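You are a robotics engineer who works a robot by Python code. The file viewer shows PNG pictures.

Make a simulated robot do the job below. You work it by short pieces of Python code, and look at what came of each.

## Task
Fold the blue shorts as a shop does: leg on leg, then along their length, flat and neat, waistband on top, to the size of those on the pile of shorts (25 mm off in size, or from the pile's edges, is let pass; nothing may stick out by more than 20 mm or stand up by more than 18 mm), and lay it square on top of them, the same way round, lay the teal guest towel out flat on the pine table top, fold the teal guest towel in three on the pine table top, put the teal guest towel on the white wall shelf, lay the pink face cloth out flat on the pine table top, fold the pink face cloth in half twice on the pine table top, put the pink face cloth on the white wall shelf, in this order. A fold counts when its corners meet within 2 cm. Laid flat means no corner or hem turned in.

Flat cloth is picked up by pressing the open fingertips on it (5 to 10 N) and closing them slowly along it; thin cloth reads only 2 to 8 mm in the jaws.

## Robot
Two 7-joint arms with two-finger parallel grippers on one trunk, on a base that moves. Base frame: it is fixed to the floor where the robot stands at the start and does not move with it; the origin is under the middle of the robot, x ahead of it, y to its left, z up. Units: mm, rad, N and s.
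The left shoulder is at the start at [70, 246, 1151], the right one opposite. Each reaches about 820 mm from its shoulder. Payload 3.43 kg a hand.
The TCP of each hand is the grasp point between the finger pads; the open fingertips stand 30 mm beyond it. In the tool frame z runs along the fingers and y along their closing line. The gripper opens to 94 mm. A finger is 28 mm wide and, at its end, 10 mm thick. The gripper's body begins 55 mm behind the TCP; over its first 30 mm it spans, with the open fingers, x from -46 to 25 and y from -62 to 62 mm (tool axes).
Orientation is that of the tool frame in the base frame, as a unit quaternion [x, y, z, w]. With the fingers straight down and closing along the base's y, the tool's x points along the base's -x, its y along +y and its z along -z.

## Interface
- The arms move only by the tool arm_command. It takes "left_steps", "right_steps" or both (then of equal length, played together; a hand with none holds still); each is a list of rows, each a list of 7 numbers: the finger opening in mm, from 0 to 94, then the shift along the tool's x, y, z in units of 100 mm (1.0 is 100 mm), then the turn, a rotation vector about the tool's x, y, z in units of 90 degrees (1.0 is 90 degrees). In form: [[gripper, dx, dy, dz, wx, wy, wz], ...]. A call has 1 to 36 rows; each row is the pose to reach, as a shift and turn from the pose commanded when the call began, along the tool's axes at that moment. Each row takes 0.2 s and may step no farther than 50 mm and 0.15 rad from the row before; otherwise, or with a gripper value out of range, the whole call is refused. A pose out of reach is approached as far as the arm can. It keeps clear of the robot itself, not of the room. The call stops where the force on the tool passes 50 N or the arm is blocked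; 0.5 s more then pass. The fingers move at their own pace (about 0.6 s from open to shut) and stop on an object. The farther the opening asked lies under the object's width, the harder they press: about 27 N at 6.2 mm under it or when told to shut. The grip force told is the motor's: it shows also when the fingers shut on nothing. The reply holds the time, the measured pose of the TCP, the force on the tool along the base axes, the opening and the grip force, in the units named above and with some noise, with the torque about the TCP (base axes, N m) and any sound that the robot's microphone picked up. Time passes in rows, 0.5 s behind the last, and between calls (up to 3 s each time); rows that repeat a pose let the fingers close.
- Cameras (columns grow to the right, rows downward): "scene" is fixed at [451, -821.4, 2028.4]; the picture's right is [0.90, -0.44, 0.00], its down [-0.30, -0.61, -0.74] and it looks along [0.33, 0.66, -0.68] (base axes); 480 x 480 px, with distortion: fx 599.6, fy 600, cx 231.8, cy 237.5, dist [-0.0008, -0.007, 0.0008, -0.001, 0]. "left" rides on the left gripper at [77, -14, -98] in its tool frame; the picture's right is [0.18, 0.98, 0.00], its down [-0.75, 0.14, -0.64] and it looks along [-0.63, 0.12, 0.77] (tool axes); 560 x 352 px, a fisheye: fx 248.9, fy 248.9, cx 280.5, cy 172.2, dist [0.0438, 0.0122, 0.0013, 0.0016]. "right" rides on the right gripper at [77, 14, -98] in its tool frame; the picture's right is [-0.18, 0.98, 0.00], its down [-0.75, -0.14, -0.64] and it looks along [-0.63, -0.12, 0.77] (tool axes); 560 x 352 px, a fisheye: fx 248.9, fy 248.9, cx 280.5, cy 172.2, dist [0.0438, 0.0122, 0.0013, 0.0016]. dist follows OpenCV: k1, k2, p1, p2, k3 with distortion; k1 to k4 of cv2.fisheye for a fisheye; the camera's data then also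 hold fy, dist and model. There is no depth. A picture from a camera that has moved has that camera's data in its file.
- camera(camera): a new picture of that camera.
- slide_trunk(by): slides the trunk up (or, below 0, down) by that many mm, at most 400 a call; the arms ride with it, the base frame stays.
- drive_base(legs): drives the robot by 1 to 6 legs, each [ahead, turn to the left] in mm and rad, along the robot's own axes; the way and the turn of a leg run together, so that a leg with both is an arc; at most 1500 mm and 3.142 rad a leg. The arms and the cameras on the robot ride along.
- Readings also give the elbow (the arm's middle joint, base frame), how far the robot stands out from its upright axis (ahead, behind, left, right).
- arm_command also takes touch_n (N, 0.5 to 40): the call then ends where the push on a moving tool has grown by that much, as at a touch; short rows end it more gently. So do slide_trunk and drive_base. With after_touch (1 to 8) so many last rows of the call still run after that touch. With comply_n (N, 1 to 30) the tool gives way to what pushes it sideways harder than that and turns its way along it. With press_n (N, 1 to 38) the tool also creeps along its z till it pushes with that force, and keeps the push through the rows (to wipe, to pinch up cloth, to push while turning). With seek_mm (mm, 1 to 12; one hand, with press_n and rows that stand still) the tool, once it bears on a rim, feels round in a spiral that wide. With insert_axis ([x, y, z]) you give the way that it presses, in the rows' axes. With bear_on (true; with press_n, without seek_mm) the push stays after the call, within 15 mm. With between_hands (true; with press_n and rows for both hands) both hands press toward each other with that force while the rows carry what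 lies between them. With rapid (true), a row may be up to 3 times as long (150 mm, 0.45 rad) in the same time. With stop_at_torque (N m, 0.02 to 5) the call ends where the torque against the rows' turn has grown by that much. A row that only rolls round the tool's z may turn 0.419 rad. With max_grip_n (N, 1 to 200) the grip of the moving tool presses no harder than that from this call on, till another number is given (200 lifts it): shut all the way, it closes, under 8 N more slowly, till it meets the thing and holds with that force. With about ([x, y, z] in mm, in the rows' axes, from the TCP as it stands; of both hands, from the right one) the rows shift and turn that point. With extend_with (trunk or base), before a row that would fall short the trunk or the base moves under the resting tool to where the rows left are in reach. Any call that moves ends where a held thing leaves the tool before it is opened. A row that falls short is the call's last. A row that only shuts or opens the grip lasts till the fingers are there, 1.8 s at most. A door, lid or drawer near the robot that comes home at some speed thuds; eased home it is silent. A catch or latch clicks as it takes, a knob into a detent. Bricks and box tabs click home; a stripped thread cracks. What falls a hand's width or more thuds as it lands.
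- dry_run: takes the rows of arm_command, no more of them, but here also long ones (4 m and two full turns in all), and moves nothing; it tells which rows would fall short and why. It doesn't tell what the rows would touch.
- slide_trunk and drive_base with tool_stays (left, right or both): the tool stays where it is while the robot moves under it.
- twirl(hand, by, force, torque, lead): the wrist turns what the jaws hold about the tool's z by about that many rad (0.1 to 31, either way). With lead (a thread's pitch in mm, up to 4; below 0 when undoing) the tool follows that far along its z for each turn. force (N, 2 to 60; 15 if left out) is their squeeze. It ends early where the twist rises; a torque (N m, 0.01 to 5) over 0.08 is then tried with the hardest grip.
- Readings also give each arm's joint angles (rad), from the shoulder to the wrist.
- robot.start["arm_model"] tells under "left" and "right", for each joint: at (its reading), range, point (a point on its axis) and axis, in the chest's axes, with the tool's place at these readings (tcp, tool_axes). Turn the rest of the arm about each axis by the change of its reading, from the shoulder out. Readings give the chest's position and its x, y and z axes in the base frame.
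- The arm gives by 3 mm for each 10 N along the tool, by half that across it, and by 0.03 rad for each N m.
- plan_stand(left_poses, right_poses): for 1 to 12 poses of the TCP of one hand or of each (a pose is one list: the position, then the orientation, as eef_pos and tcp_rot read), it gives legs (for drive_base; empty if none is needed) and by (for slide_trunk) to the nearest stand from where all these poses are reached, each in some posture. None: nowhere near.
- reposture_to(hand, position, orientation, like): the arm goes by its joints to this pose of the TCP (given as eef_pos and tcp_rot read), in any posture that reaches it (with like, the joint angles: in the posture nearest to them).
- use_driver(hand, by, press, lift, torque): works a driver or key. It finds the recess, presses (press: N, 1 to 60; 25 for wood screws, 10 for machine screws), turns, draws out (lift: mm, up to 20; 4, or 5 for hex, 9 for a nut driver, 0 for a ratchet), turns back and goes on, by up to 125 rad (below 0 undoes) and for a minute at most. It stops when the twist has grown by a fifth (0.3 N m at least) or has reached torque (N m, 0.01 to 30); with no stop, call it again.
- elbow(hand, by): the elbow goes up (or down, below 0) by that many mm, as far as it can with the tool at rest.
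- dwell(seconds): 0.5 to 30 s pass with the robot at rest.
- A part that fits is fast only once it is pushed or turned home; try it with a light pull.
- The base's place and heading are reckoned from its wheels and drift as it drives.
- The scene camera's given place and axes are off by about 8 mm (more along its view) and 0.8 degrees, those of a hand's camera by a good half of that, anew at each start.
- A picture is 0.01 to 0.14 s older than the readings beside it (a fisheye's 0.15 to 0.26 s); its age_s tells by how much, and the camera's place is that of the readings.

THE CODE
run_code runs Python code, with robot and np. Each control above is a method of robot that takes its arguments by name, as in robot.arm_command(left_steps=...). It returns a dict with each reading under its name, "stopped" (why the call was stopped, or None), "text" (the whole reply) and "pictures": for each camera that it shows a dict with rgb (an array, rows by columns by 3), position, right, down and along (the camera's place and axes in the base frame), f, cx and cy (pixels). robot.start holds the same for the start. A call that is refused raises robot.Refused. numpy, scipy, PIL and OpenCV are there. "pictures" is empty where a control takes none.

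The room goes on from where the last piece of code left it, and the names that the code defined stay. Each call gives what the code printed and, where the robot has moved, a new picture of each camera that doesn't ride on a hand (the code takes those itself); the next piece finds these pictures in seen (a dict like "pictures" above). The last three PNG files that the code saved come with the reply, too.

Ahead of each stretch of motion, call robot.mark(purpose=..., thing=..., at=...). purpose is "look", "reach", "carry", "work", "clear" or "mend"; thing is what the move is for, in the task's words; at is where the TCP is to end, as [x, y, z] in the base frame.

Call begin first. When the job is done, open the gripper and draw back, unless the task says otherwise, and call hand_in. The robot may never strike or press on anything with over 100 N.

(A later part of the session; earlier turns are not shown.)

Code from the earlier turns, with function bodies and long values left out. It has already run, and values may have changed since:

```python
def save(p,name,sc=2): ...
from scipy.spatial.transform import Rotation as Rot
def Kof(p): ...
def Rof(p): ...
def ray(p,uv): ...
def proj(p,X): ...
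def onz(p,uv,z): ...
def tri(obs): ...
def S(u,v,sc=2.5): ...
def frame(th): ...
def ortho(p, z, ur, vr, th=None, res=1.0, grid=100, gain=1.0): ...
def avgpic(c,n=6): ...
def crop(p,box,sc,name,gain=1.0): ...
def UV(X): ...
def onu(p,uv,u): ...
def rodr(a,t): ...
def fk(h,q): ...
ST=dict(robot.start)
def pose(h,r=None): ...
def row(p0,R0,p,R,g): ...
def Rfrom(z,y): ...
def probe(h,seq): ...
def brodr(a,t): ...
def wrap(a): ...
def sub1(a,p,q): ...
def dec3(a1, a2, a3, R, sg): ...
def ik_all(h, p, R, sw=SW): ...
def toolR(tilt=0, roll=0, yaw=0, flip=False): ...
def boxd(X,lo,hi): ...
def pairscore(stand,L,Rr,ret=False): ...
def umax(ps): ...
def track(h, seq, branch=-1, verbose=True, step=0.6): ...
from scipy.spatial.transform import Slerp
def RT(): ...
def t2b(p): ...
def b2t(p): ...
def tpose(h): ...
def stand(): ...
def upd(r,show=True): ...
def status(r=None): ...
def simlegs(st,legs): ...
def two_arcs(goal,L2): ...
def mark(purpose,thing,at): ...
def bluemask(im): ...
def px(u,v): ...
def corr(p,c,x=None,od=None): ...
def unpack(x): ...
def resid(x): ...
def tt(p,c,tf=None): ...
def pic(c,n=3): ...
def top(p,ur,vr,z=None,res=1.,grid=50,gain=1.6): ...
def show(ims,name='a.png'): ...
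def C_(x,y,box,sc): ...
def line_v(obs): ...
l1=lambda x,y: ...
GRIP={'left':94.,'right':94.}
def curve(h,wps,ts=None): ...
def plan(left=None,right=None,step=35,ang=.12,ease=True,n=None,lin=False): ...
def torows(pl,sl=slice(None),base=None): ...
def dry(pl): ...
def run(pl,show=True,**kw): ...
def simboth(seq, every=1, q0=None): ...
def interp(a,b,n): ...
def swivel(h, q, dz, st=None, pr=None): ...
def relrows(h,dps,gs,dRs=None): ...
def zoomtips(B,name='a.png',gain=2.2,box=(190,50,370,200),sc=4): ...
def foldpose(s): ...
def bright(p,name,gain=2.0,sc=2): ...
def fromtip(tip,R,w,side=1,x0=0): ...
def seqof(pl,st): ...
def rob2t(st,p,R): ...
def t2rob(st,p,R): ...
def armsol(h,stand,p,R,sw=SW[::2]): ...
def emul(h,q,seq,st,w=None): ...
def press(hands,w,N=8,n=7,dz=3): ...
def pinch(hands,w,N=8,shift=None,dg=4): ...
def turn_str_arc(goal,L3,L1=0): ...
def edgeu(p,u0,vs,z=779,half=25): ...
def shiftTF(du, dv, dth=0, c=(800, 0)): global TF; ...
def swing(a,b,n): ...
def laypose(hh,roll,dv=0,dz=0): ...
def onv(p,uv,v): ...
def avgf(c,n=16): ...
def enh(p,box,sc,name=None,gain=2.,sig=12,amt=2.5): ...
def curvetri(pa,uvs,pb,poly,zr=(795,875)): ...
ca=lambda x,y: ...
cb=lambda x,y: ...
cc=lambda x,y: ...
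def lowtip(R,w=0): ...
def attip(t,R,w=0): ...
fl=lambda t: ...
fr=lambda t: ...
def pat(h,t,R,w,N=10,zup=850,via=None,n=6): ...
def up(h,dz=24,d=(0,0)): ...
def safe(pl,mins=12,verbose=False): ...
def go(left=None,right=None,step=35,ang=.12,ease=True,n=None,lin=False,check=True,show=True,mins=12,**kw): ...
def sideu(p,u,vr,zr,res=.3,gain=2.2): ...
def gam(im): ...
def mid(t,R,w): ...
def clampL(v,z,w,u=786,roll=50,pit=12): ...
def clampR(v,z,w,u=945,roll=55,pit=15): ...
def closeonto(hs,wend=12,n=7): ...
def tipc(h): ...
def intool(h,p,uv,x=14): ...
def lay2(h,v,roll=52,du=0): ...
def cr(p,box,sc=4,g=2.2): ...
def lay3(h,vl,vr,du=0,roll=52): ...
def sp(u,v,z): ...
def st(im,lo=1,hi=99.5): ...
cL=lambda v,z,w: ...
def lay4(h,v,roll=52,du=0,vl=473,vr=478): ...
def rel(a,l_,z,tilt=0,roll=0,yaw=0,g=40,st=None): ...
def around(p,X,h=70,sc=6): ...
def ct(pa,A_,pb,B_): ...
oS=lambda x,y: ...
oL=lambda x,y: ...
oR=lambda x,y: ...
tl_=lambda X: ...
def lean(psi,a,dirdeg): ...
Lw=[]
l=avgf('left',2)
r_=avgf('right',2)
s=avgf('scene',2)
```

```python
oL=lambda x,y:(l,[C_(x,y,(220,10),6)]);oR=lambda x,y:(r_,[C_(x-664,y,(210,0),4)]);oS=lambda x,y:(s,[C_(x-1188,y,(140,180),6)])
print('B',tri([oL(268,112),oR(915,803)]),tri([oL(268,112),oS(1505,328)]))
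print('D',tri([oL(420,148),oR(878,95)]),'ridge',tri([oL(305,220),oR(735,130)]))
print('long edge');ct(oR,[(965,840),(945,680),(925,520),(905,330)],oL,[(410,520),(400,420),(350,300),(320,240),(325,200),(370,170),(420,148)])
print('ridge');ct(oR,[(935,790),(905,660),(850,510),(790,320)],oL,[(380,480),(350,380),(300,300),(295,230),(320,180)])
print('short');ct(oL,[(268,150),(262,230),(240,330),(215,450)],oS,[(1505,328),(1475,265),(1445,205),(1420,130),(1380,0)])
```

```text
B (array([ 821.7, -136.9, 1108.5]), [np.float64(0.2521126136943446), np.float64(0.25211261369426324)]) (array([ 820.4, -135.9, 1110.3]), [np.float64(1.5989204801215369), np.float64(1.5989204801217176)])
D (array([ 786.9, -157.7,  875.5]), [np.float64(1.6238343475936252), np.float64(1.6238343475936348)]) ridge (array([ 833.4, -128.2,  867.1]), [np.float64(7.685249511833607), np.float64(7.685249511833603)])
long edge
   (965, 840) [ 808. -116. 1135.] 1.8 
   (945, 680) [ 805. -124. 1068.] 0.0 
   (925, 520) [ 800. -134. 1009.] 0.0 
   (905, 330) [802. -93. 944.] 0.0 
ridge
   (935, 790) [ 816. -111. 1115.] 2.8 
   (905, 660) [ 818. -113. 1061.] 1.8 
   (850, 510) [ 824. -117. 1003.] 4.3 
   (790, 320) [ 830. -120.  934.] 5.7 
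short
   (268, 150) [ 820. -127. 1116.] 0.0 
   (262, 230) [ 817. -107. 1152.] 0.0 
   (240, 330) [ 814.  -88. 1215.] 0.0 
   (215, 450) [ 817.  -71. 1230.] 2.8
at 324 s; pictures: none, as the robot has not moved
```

```python
RB=toolR(75,yaw=88)
def tipat(t,R,w): return (np.array(t,float)-R.apply([0,0,30]),R,w)
Rw=[tipat((812,-230,1085),toolR(72,yaw=88),40),tipat((824,-165,1118),RB,28),tipat((826,-128,1111),RB,26)]
mark('reach','teal guest towel',Rw[-1][0])
r=go(None,Rw,25)
l=avgf('left',2);r_=avgf('right',2)
show([cr(l,(220,0,330,140),6,2.0),cr(r_,(190,30,370,220),4.4,2.0)],'a.png')
```

```text
safe {'right': {'shelf': 41, 'case': 88}} gap 251 Eend {'right': array([ 616., -606., 1130.])}
dry 12 every row is in reach
extra {"right joints allow a turn about the tool's z of": [4.712, -2.793]}
L [ 786.2  -40.5 1349.9] z [0.04, -0.25, -0.97] y [-1.0, 0.07, -0.06] F [-0.2  0.6 -1.3] w 2.9 g 27.2 elb [ 636.  207. 1304.] q [ 2.5  0.3  1.7  1.1  0.4 -2.7 -2.5]
R [ 824.4 -156.8 1119.2] z [0.03, 0.97, -0.26] y [-1.0, 0.03, 0.0] F [-0.3 -2.1  0.4] w 25.8 g 0.1 elb [ 616. -605. 1135.] q [ 2.   1.1  1.4  2.1 -0.1 -0.7 -0.9]
stand [ 399.9 -112.1    0.7 1081.2] t 326.9
at 327 s; pictures: scene, a.png
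```

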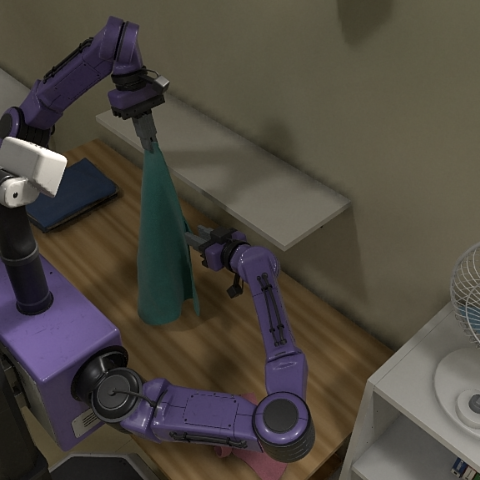

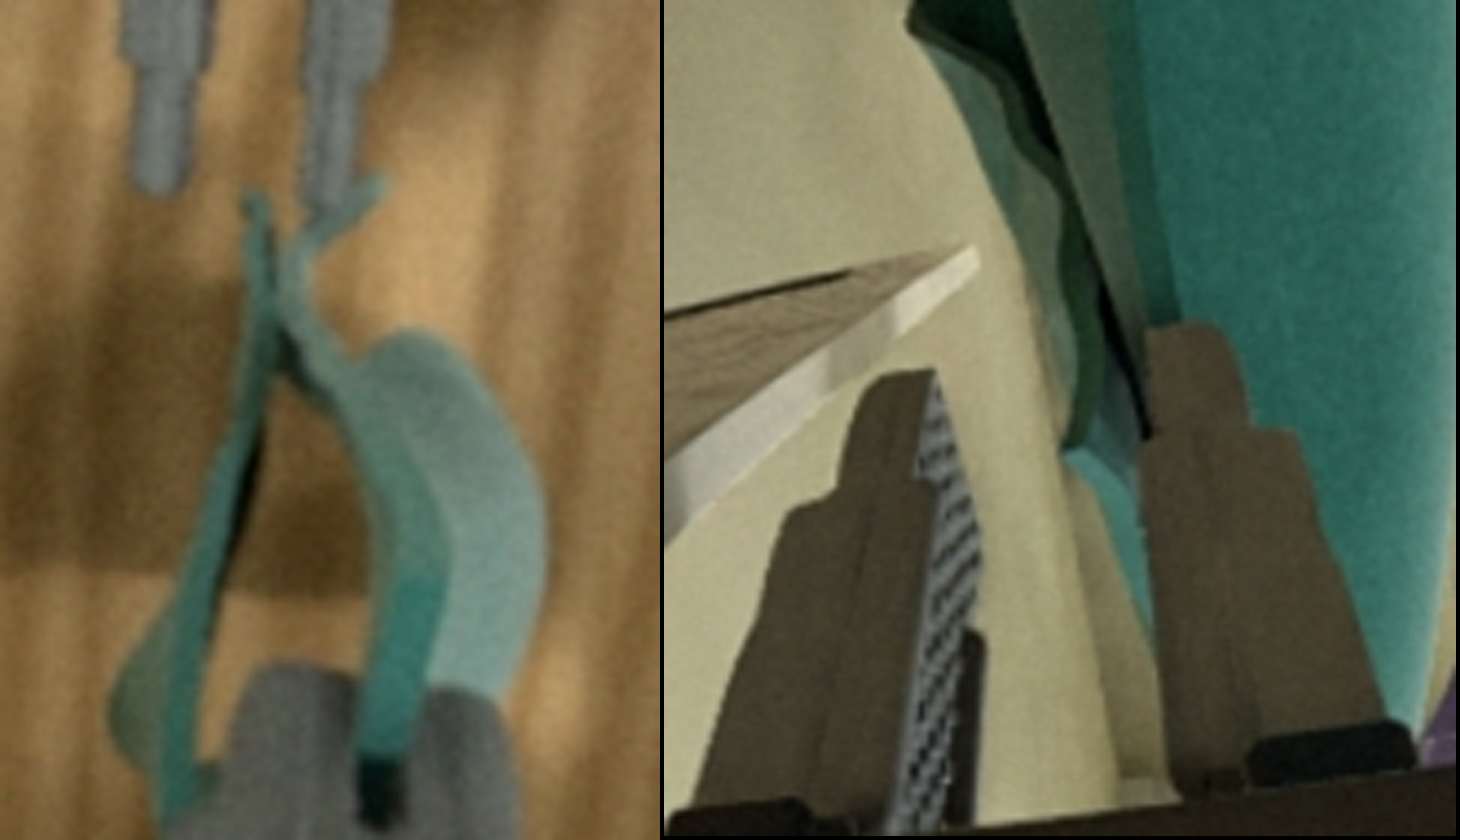

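```python
oL=lambda x,y:(l,[C_(x,y,(220,0),6)]);oR=lambda x,y:(r_,[C_(x-664,y,(190,30),4.4)])
pt,Rt=tpose('right');X,e=tri([oL(255,190),oR(1068,450)]);print(X,e,Rt.inv().apply(X-pt))
d=[(3,-5,1),(9,-6,1),(13,-2,0),(17,5,-1),(20,12,-3),(21,18,-4)]
r=upd(robot.arm_command(right_steps=relrows('right',d,[26]*6)))
l=avgf('left',2);r_=avgf('right',2)
show([cr(l,(220,0,330,140),6,2.0),cr(r_,(190,30,370,220),4.4,2.0)],'a.png')
```

```text
[ 824.6 -132.4 1109. ] [np.float64(0.23199274767265282), np.float64(0.23199274767285283)] [ 3.6  0.4 26.1]
extra {"right joints allow a turn about the tool's z of": [4.712, -2.793]}
L [ 786.1  -40.5 1350. ] z [0.04, -0.25, -0.97] y [-1.0, 0.08, -0.06] F [-0.5  0.4 -1.3] w 2.9 g 27.1 elb [ 636.  207. 1304.] q [ 2.5  0.3  1.7  1.1  0.4 -2.7 -2.5]
R [ 845.1 -138.8 1115.4] z [0.03, 0.97, -0.26] y [-1.0, 0.03, 0.0] F [-0.3 -1.6  0.2] w 25.8 g 0.1 elb [ 639. -589. 1135.] q [ 1.9  1.   1.4  2.  -0.2 -0.7 -0.9]
stand [ 399.9 -112.1    0.7 1081.3] t 328.6
at 329 s; pictures: scene, a.png
```

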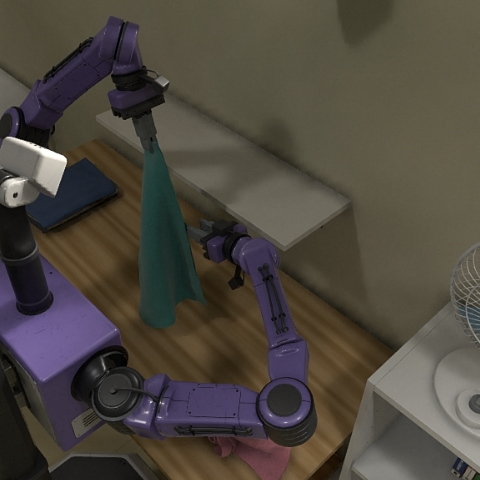

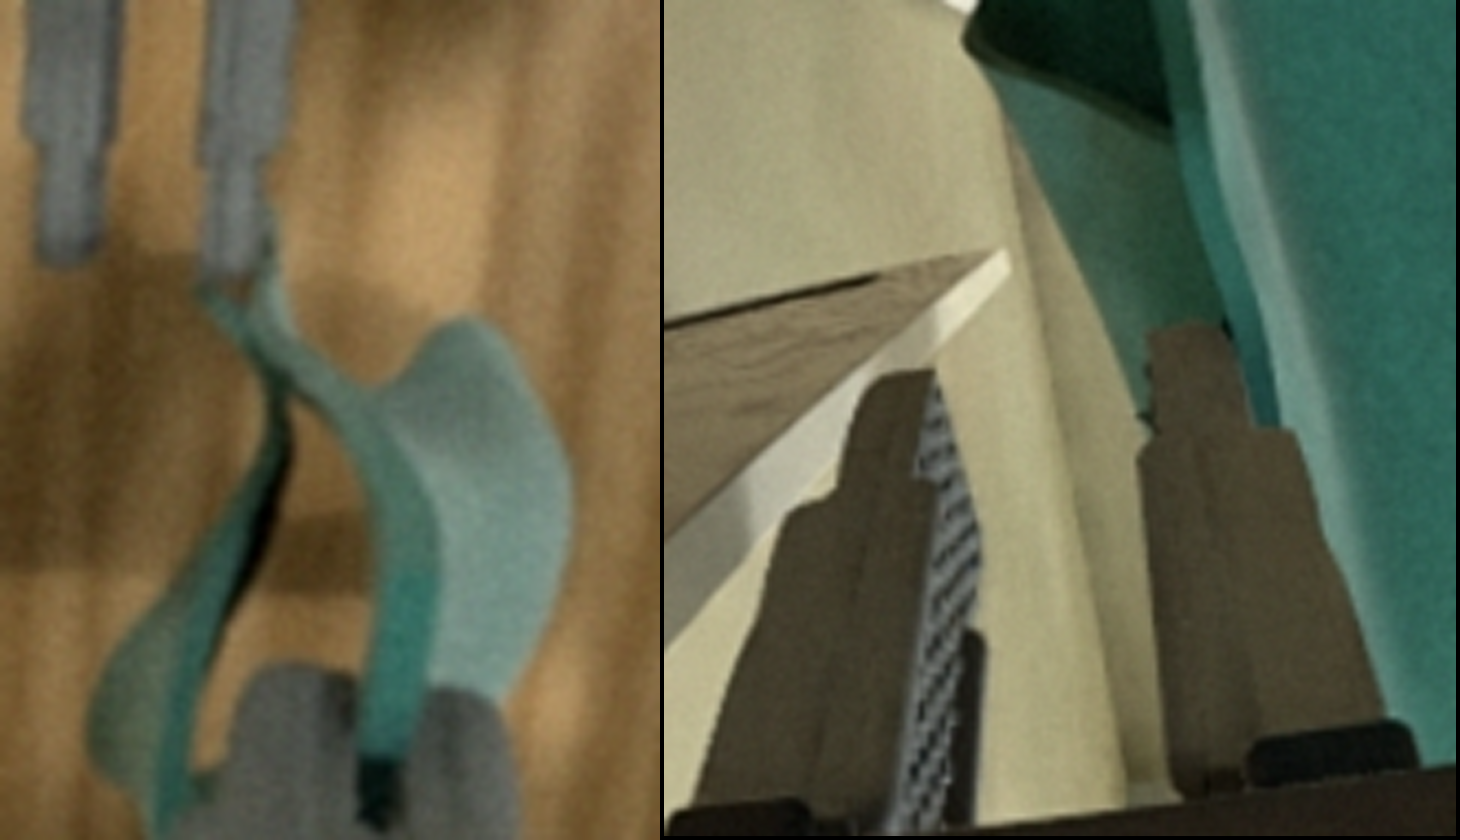

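```python
d=[(1,-6,-4),(2,-10,-16),(2,-8,-32),(0,-3,-44),(-7,0,-46),(-15,0,-46),(-20,0,-46)]
r=upd(robot.arm_command(right_steps=relrows('right',d,[27,28,30,30,30,30,30])));GRIP['right']=30
l=avgf('left',2);r_=avgf('right',2)
show([cr(l,(220,0,330,140),6,2.0),cr(r_,(190,30,370,220),4.4,2.0)],'a.png')
```

```text
extra {"right joints allow a turn about the tool's z of": [4.887, -2.618]}
L [ 786.1  -40.4 1349.9] z [0.04, -0.25, -0.97] y [-1.0, 0.07, -0.06] F [-0.5  0.7 -1.2] w 2.9 g 26.4 elb [ 636.  207. 1304.] q [ 2.5  0.3  1.7  1.1  0.4 -2.7 -2.5]
R [ 825.9 -138.6 1069.3] z [0.03, 0.97, -0.26] y [-1.0, 0.03, 0.0] F [-0.3 -2.1 -0.2] w 29.8 g 0.1 elb [ 630. -599. 1118.] q [ 1.8  1.1  1.4  2.1 -0.2 -0.6 -1. ]
stand [ 399.9 -112.1    0.7 1081.3] t 333.5
at 334 s; pictures: scene, a.png
```

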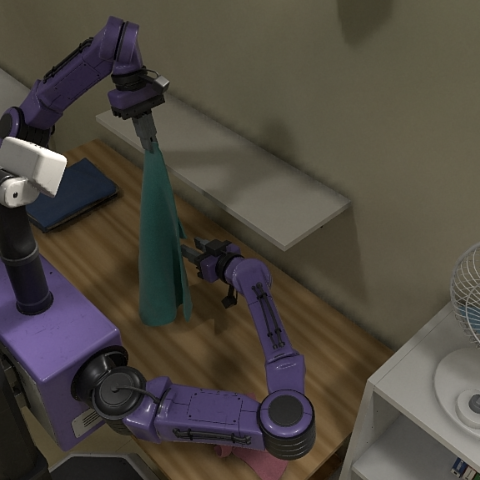

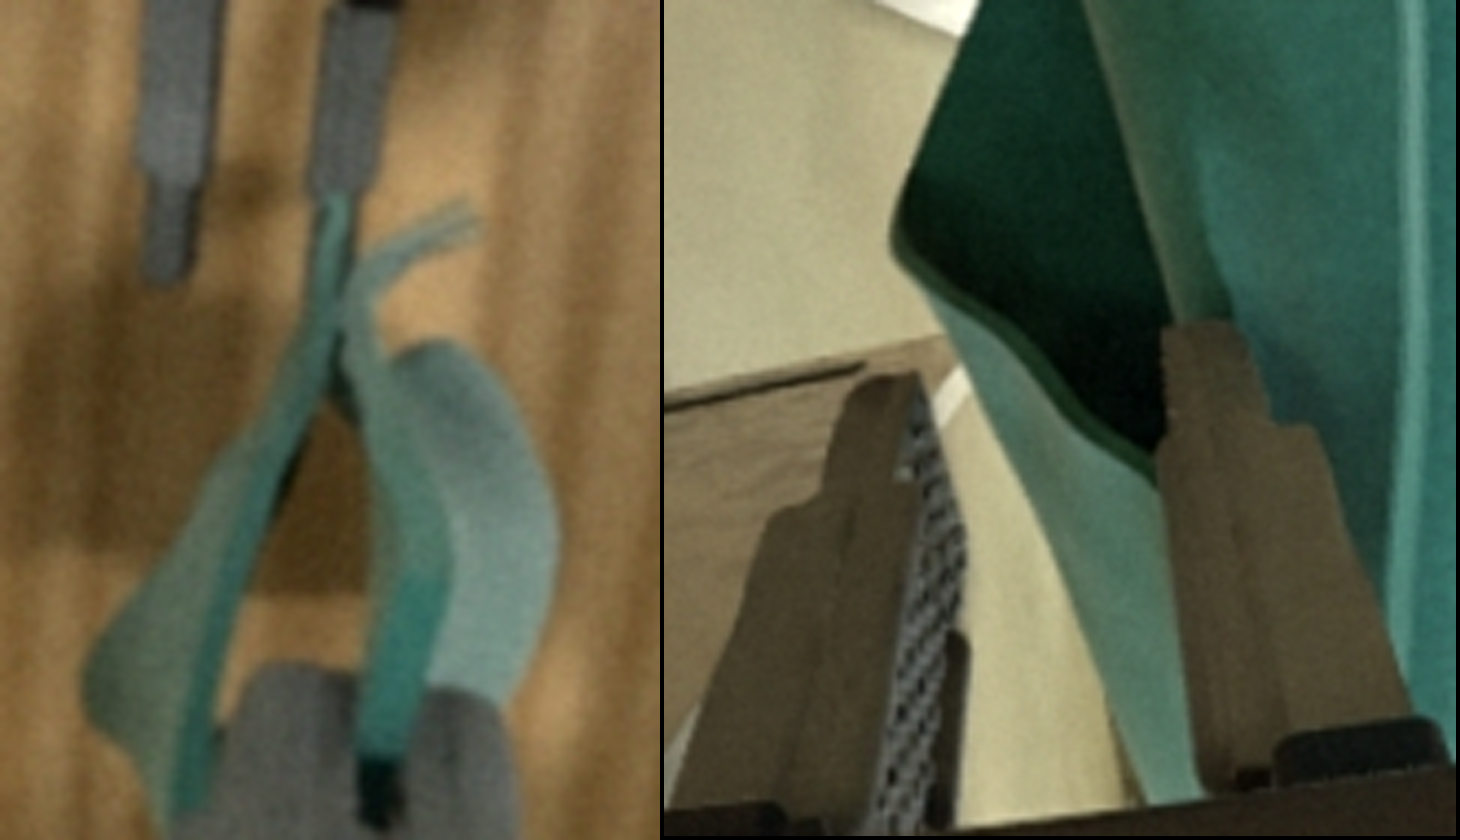

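```python
Rw=[tipat((828,-150,1066),RB,30),tipat((824,-172,1120),RB,30),tipat((820,-150,1185),RB,28),tipat((820,-128,1200),RB,26)]
mark('mend','teal guest towel',Rw[-1][0])
r=go(None,Rw,25)
l=avgf('left',2);r_=avgf('right',2)
show([cr(l,(220,0,330,140),6,2.0),cr(r_,(190,0,370,190),4.4,2.0)],'a.png')
```

```text
safe {'right': {'shelf': 38}} gap 184 Eend {'right': array([ 617., -597., 1162.])}
dry 10 every row is in reach
extra {"right joints allow a turn about the tool's z of": [4.363, -2.967]}
L [ 786.1  -40.5 1350. ] z [0.04, -0.25, -0.97] y [-1.0, 0.08, -0.06] F [-0.1  0.8 -0.7] w 2.9 g 26.9 elb [ 636.  208. 1304.] q [ 2.5  0.3  1.7  1.1  0.4 -2.7 -2.5]
R [ 818.5 -157.6 1207.6] z [0.04, 0.96, -0.26] y [-1.0, 0.03, -0.01] F [-0.5 -2.2  0.1] w 26.7 g 0.2 elb [ 616. -596. 1162.] q [ 2.1  1.1  1.5  2.  -0.1 -0.9 -0.6]
stand [ 399.9 -112.1    0.7 1081.5] t 336.6
at 337 s; pictures: scene, a.png
```

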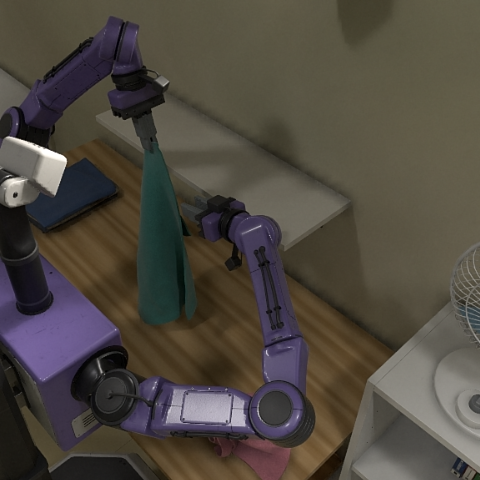

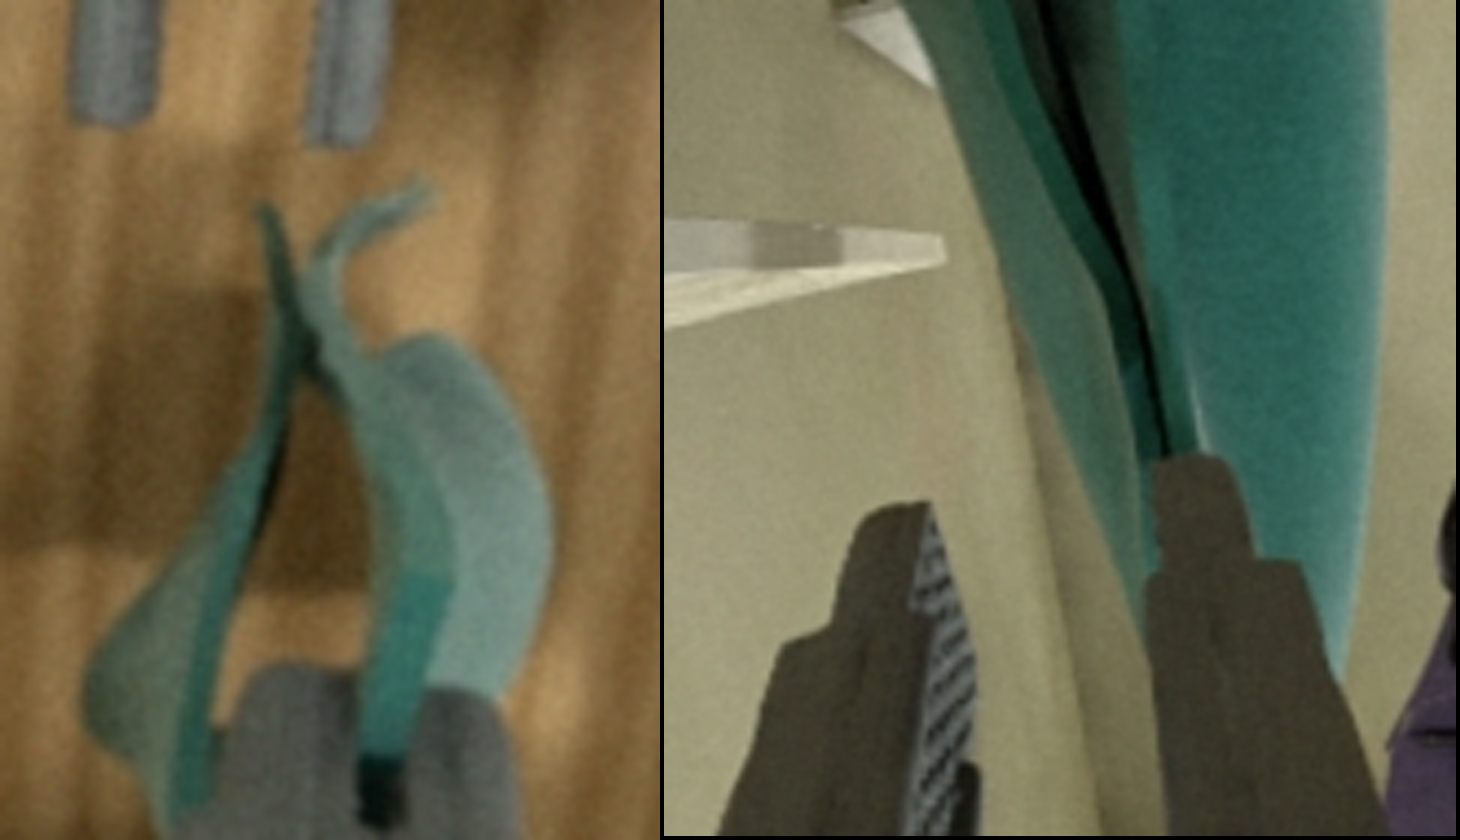

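```python
oL=lambda x,y:(l,[C_(x,y,(220,0),6)]);oR=lambda x,y:(r_,[C_(x-664,y,(190,0),4.4)])
print('short');ct(oR,[(1003,20),(1052,150),(1115,290),(1133,370),(1140,470),(1146,560)],oL,[(265,205),(283,280),(288,340),(272,430),(240,520),(210,640),(192,800)])
print('long');ct(oR,[(1130,20),(1145,150),(1163,290),(1175,370),(1185,440)],oL,[(425,190),(350,225),(328,270),(335,320),(370,400),(410,480),(420,580),(385,750)])
s=avgf('scene',3)
print('B',tri([oL(265,205),(s,[(190.5,235.5)])]))
show([cr(r_,(150,0,400,200),4,2.0),cr(s,(140,140,240,330),5,1.8)],'a.png')
```

```text
short
   (1003, 20) [ 816. -115. 1121.] 0.0 
   (1052, 150) [ 813. -108. 1140.] 0.0 
   (1115, 290) [ 809.  -97. 1162.] 1.0 
   (1133, 370) [ 808.  -97. 1175.] 0.9 
   (1140, 470) [ 809. -100. 1190.] 0.0 
   (1146, 560) [ 811.  -68. 1213.] 0.0 
long
   (1130, 20) [ 799. -126. 1127.] 0.0 
   (1145, 150) [ 800. -123. 1144.] 0.0 
   (1163, 290) [ 801. -119. 1162.] 0.0 
   (1175, 370) [ 801. -102. 1175.] 0.0 
   (1185, 440) [ 801. -115. 1184.] 0.0 
B (array([ 820.7, -129. , 1101.7]), [np.float64(1.999961758301709), np.float64(1.9999617583019382)])
at 339 s; pictures: a.png
```

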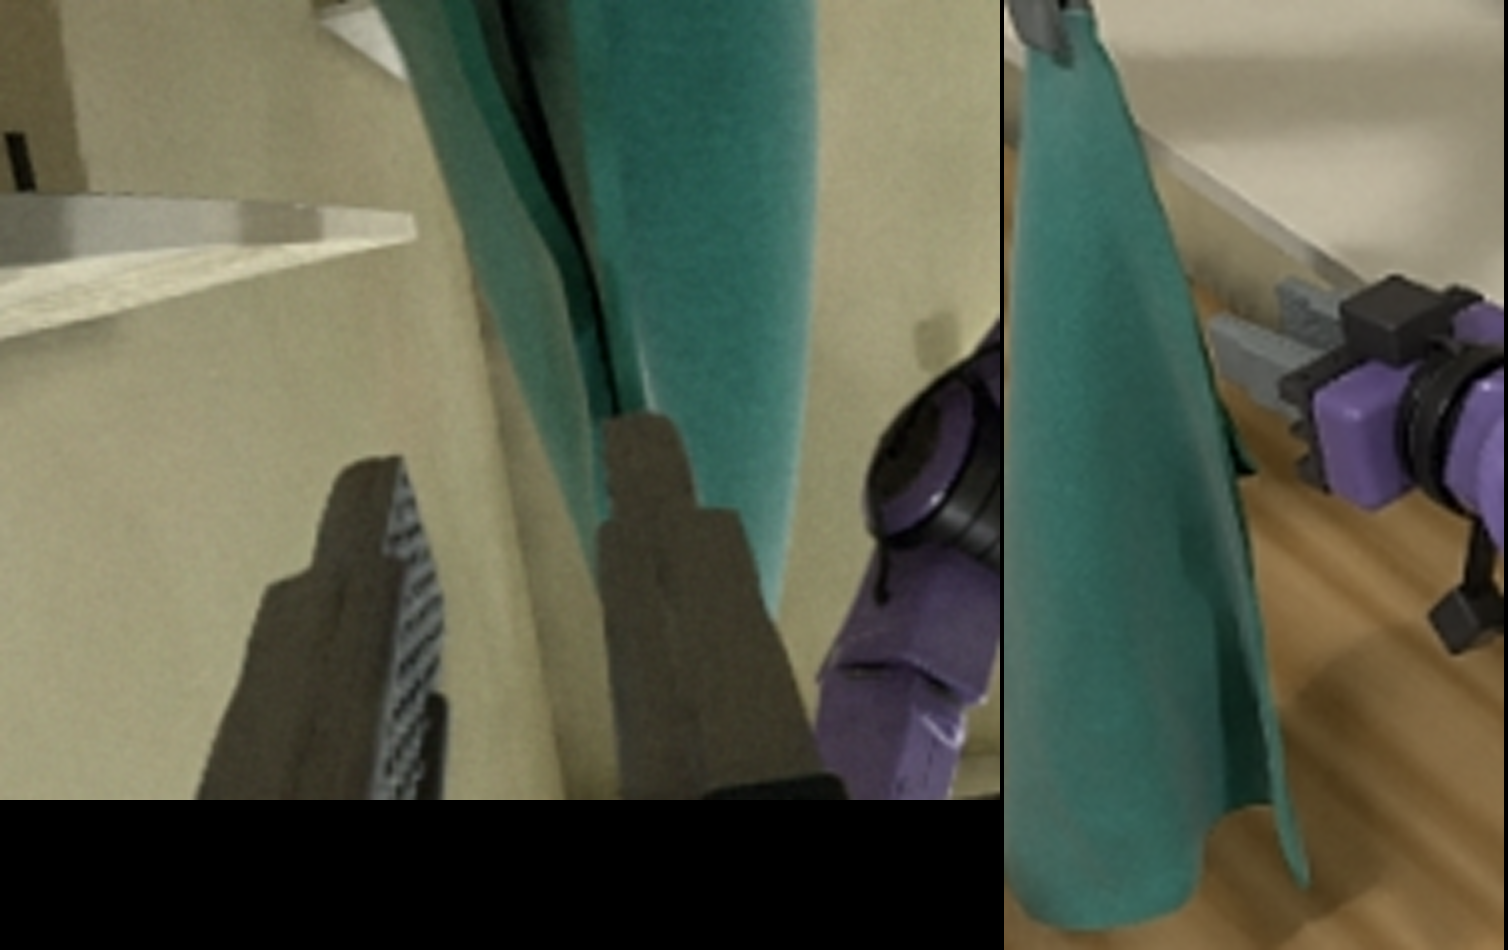

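```python
Rw=[tipat((826,-150,1165),RB,24),tipat((828,-150,1125),RB,22),tipat((828.5,-141,1110),RB,22)]
mark('reach','teal guest towel',Rw[-1][0])
r=go(None,Rw,22,check=False)
l=avgf('left',2);r_=avgf('right',2)
show([cr(l,(220,0,330,140),6,2.0),cr(r_,(190,0,370,190),4.4,2.0)],'a.png')
```

```text
extra {"right joints allow a turn about the tool's z of": [4.712, -2.793]}
L [ 786.1  -40.4 1350. ] z [0.04, -0.25, -0.97] y [-1.0, 0.08, -0.06] F [-0.2  0.8 -1. ] w 2.9 g 26.7 elb [ 636.  208. 1304.] q [ 2.5  0.3  1.7  1.1  0.4 -2.7 -2.5]
R [ 827.  -169.1 1117.5] z [0.03, 0.97, -0.25] y [-1.0, 0.03, -0.0] F [-0.9 -0.9  0.5] w 23.8 g 0.0 elb [ 609. -610. 1127.] q [ 1.9  1.2  1.4  2.1 -0.1 -0.8 -0.9]
stand [ 399.9 -112.1    0.7 1081.5] t 341.1
at 342 s; pictures: scene, a.png
```

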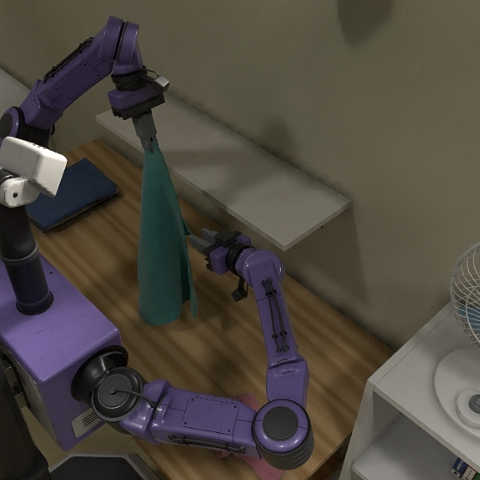

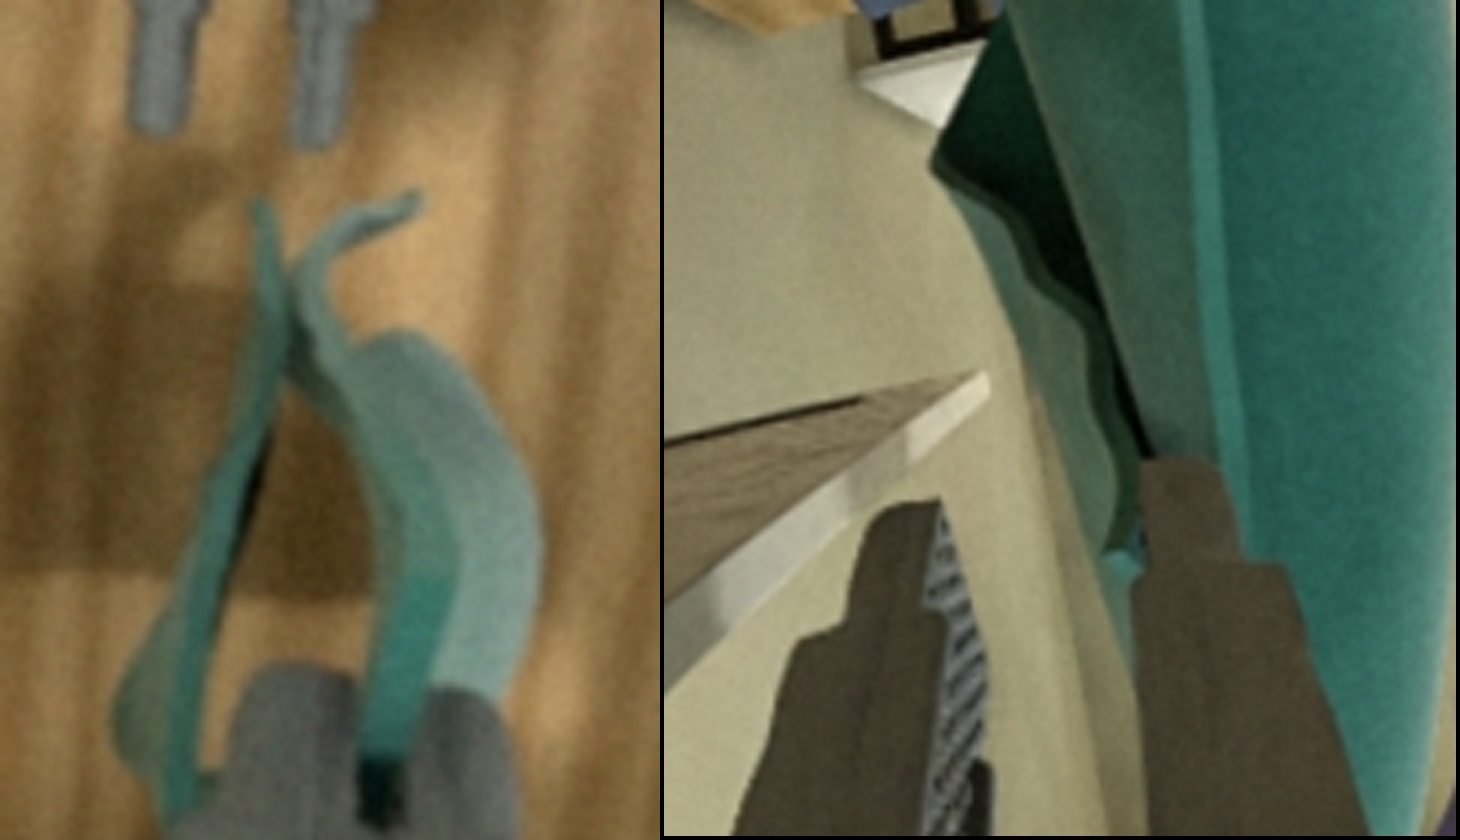

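```python
pt,Rt=tpose('right')
d=[Rt.apply([-x0,-y,z]) for x0,y,z in[(0,1,6),(0,1,14),(0,1,22),(0,1,30),(0,1,36),(0,1,39)]]
r=upd(robot.arm_command(right_steps=relrows('right',d,[22]*6)))
l=avgf('left',2);r_=avgf('right',2)
show([cr(l,(220,0,330,140),6,2.0),cr(r_,(190,0,370,190),4.4,2.0)],'a.png')
```

```text
extra {"right joints allow a turn about the tool's z of": [4.712, -2.793]}
L [ 786.2  -40.4 1349.9] z [0.04, -0.25, -0.97] y [-1.0, 0.08, -0.06] F [-0.2  0.8 -1.2] w 2.9 g 27.1 elb [ 636.  208. 1304.] q [ 2.5  0.3  1.7  1.1  0.4 -2.7 -2.5]
R [ 829.  -132.  1107.9] z [0.03, 0.97, -0.25] y [-1.0, 0.03, -0.0] F [-0.7 -1.7  0.4] w 23.8 g 0.1 elb [ 634. -593. 1134.] q [ 1.9  1.   1.4  2.1 -0.2 -0.6 -0.9]
stand [ 399.9 -112.1    0.7 1081.5] t 343.6
at 344 s; pictures: scene, a.png
```

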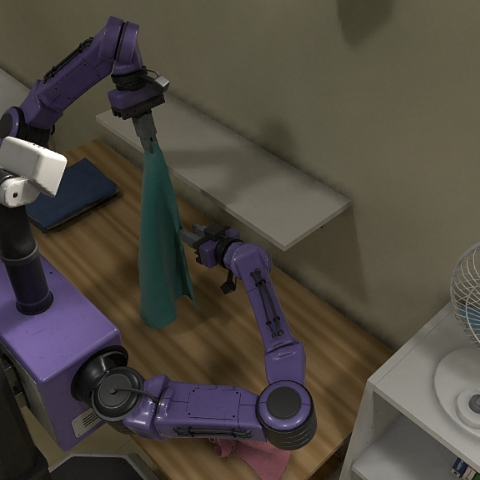

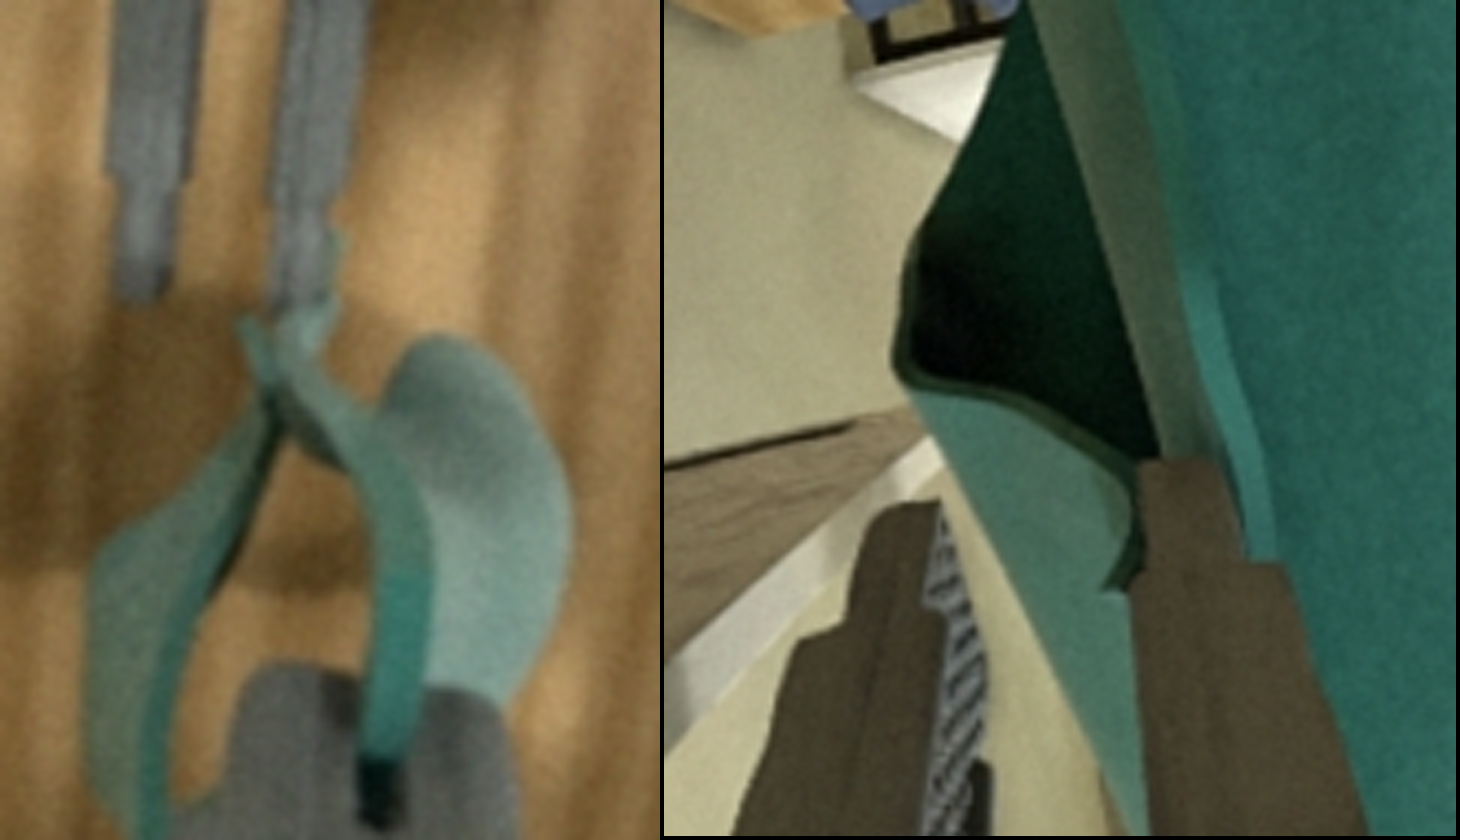

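```python
st0=stand();pL,RL0=tpose('left');tA=tipc('left');print(tA)
for dz in(0,100,175):
  for zt in(1320,1290):
    st=(st0[0],st0[1],st0[2],st0[3]+dz)
    seq=[((st0[0],st0[1],st0[2],st0[3]+dz*f)) for f in np.linspace(.1,1,10)]
    q=ST['left_joint angles']
    for s_ in seq: q=emul('left',q,[(pL,RL0)],s_)[0]['q']
    Rg=toolR(0,roll=38,yaw=85);sl=Slerp([0,1],Rot.concatenate([RL0,Rg]))
    o=emul('left',q,[tipat(tA+(np.array([775,-40,zt])-tA)*f,sl([f])[0],0)[:2] for f in np.linspace(.1,1,10)],st)
    print(dz,zt,[int(x['err']) for x in o],o[-1]['q'],o[-1]['E'].round())
```

```text
[ 787.4  -48.  1320.9]
0 1320 [0, 0, 13, 33, 58, 86, 116, 147, 177, 201] [ 2.9  0.2  0.7  1.   1.3 -2.9 -2.7] [ 561.  177. 1354.]
0 1290 [0, 0, 3, 29, 56, 82, 107, 121, 128, 158] [ 2.8  0.2  0.8  1.1  1.3 -2.9 -2.6] [ 583.  185. 1344.]
100 1320 [0, 0, 0, 0, 0, 0, 0, 31, 49, 71] [ 2.7  0.2  0.7  1.2  1.3 -2.9 -2.7] [ 603.  161. 1437.]
100 1290 [0, 0, 0, 0, 0, 0, 0, 0, 29, 58] [ 2.7  0.1  0.7  1.2  1.3 -2.9 -2.8] [ 607.  149. 1436.]
175 1320 [0, 0, 0, 0, 0, 0, 0, 0, 0, 0] [ 2.5  0.2  1.   1.3  1.1 -2.9 -2.6] [ 659.  171. 1472.]
175 1290 [0, 0, 0, 0, 0, 0, 0, 0, 0, 0] [ 2.2  0.3  1.3  1.4  0.8 -2.8 -2.4] [ 697.  204. 1420.]
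at 344 s; pictures: none, as the robot has not moved
```

```python
mark('mend','teal guest towel',(822,-230,1110))
r=go(None,[tipat((824,-205,1105),RB,40)],30,check=False,show=False)
r=upd(robot.slide_trunk(by=170,tool_stays='both'),False);print(r['stopped'])
r=go([tipat((775,-40,1305),toolR(0,roll=38,yaw=85),0)],None,30,ang=.1)
l=avgf('left',2);r_=avgf('right',2);s=avgf('scene',2)
show([cr(l,(0,0,560,352),1.7,2.0),cr(r_,(0,0,560,352),1.7,1.8)],'a.png')
show([cr(s,(100,130,260,350),5,1.8)],'b.png')
```

```text
None
safe {'left': {}} gap 264 Eend {'left': array([ 673.,  184., 1448.])}
dry 10 every row is in reach
extra {"left joints allow a turn about the tool's z of": [0.524, -6.109]}
L [ 792.9  -41.2 1330. ] z [-0.61, 0.05, -0.79] y [-0.79, 0.06, 0.62] F [ 0.1  0.8 -0.5] w 2.9 g 26.6 elb [ 672.  184. 1449.] q [ 2.4  0.3  1.1  1.3  1.  -2.9 -2.5]
R [ 823.3 -233.9 1112.6] z [0.03, 0.97, -0.26] y [-1.0, 0.04, 0.01] F [-0.2 -1.1  0.4] w 38.4 g 0.1 elb [ 571. -632. 1243.] q [ 1.6  1.3  1.3  2.1 -0.1 -0.8 -1.4]
stand [ 399.9 -112.1    0.7 1251.6] t 352.1
at 353 s; pictures: scene, a.png, b.png
```

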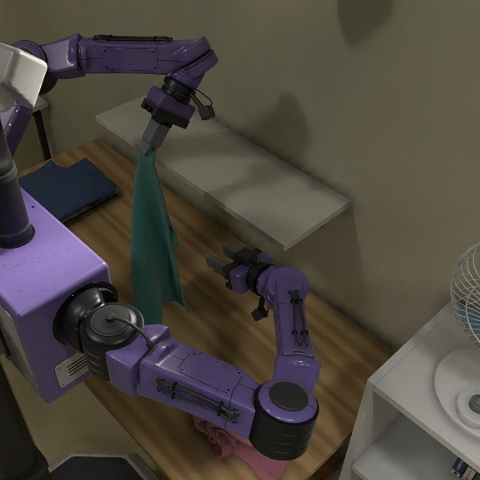

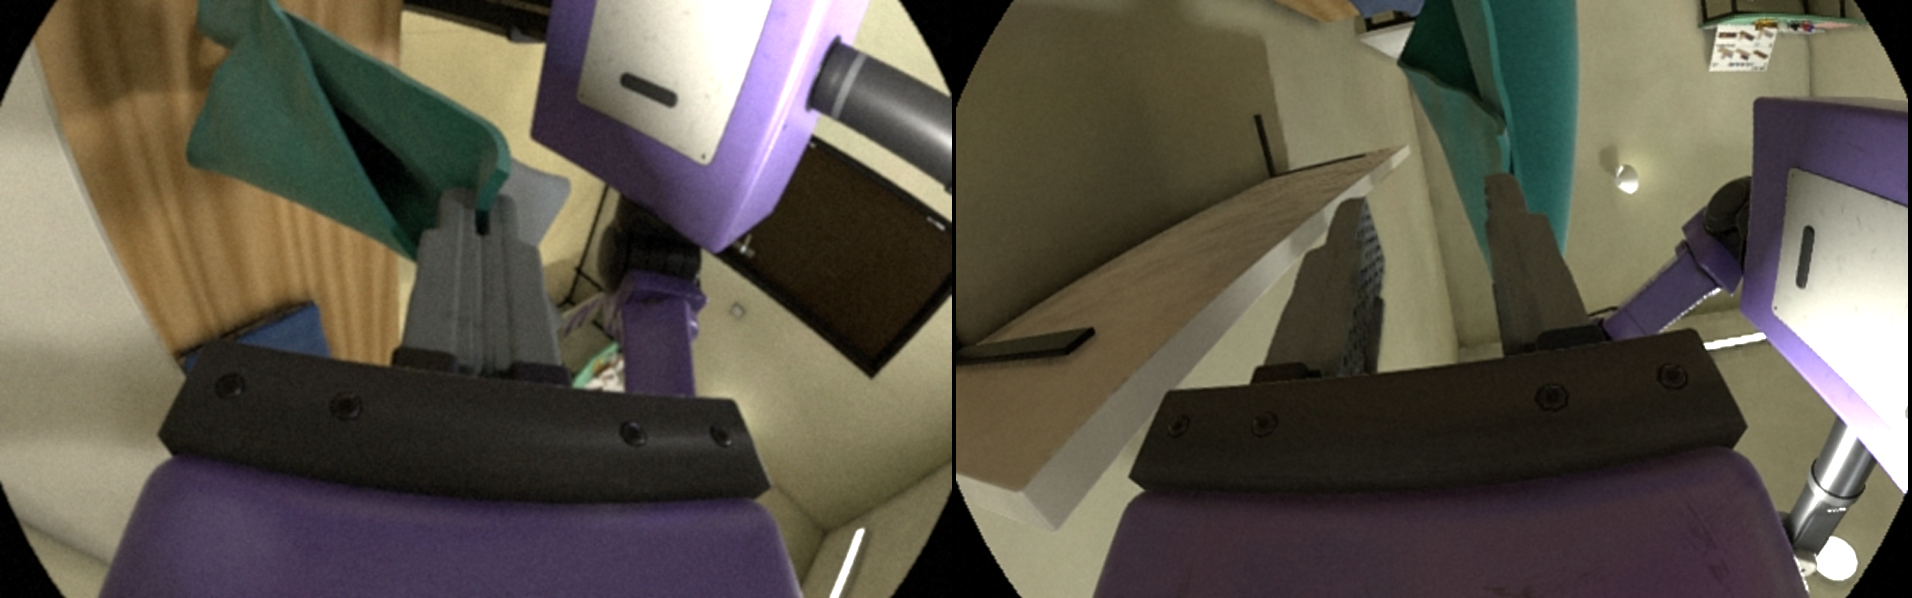

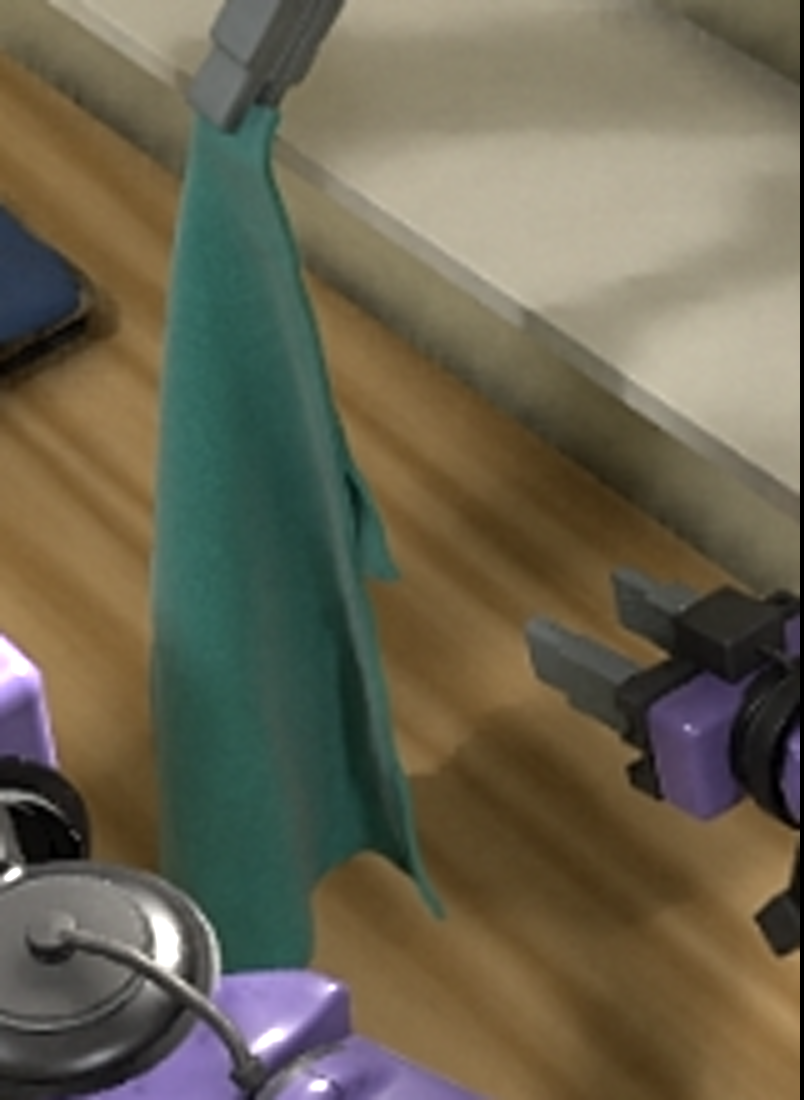

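```python
l=avgf('left',2);r_=avgf('right',2);s=avgf('scene',2)
show([cr(l,(90,0,230,140),5,2.2),cr(r_,(250,0,380,150),5.5,2.0),cr(s,(150,200,200,330),6.5,1.8)],'a.png')
print(l['position'],r_['position'])
```

```text
[ 857.6 -126.6 1398.7] [ 806.  -348.6 1064.2]
at 355 s; pictures: a.png
```

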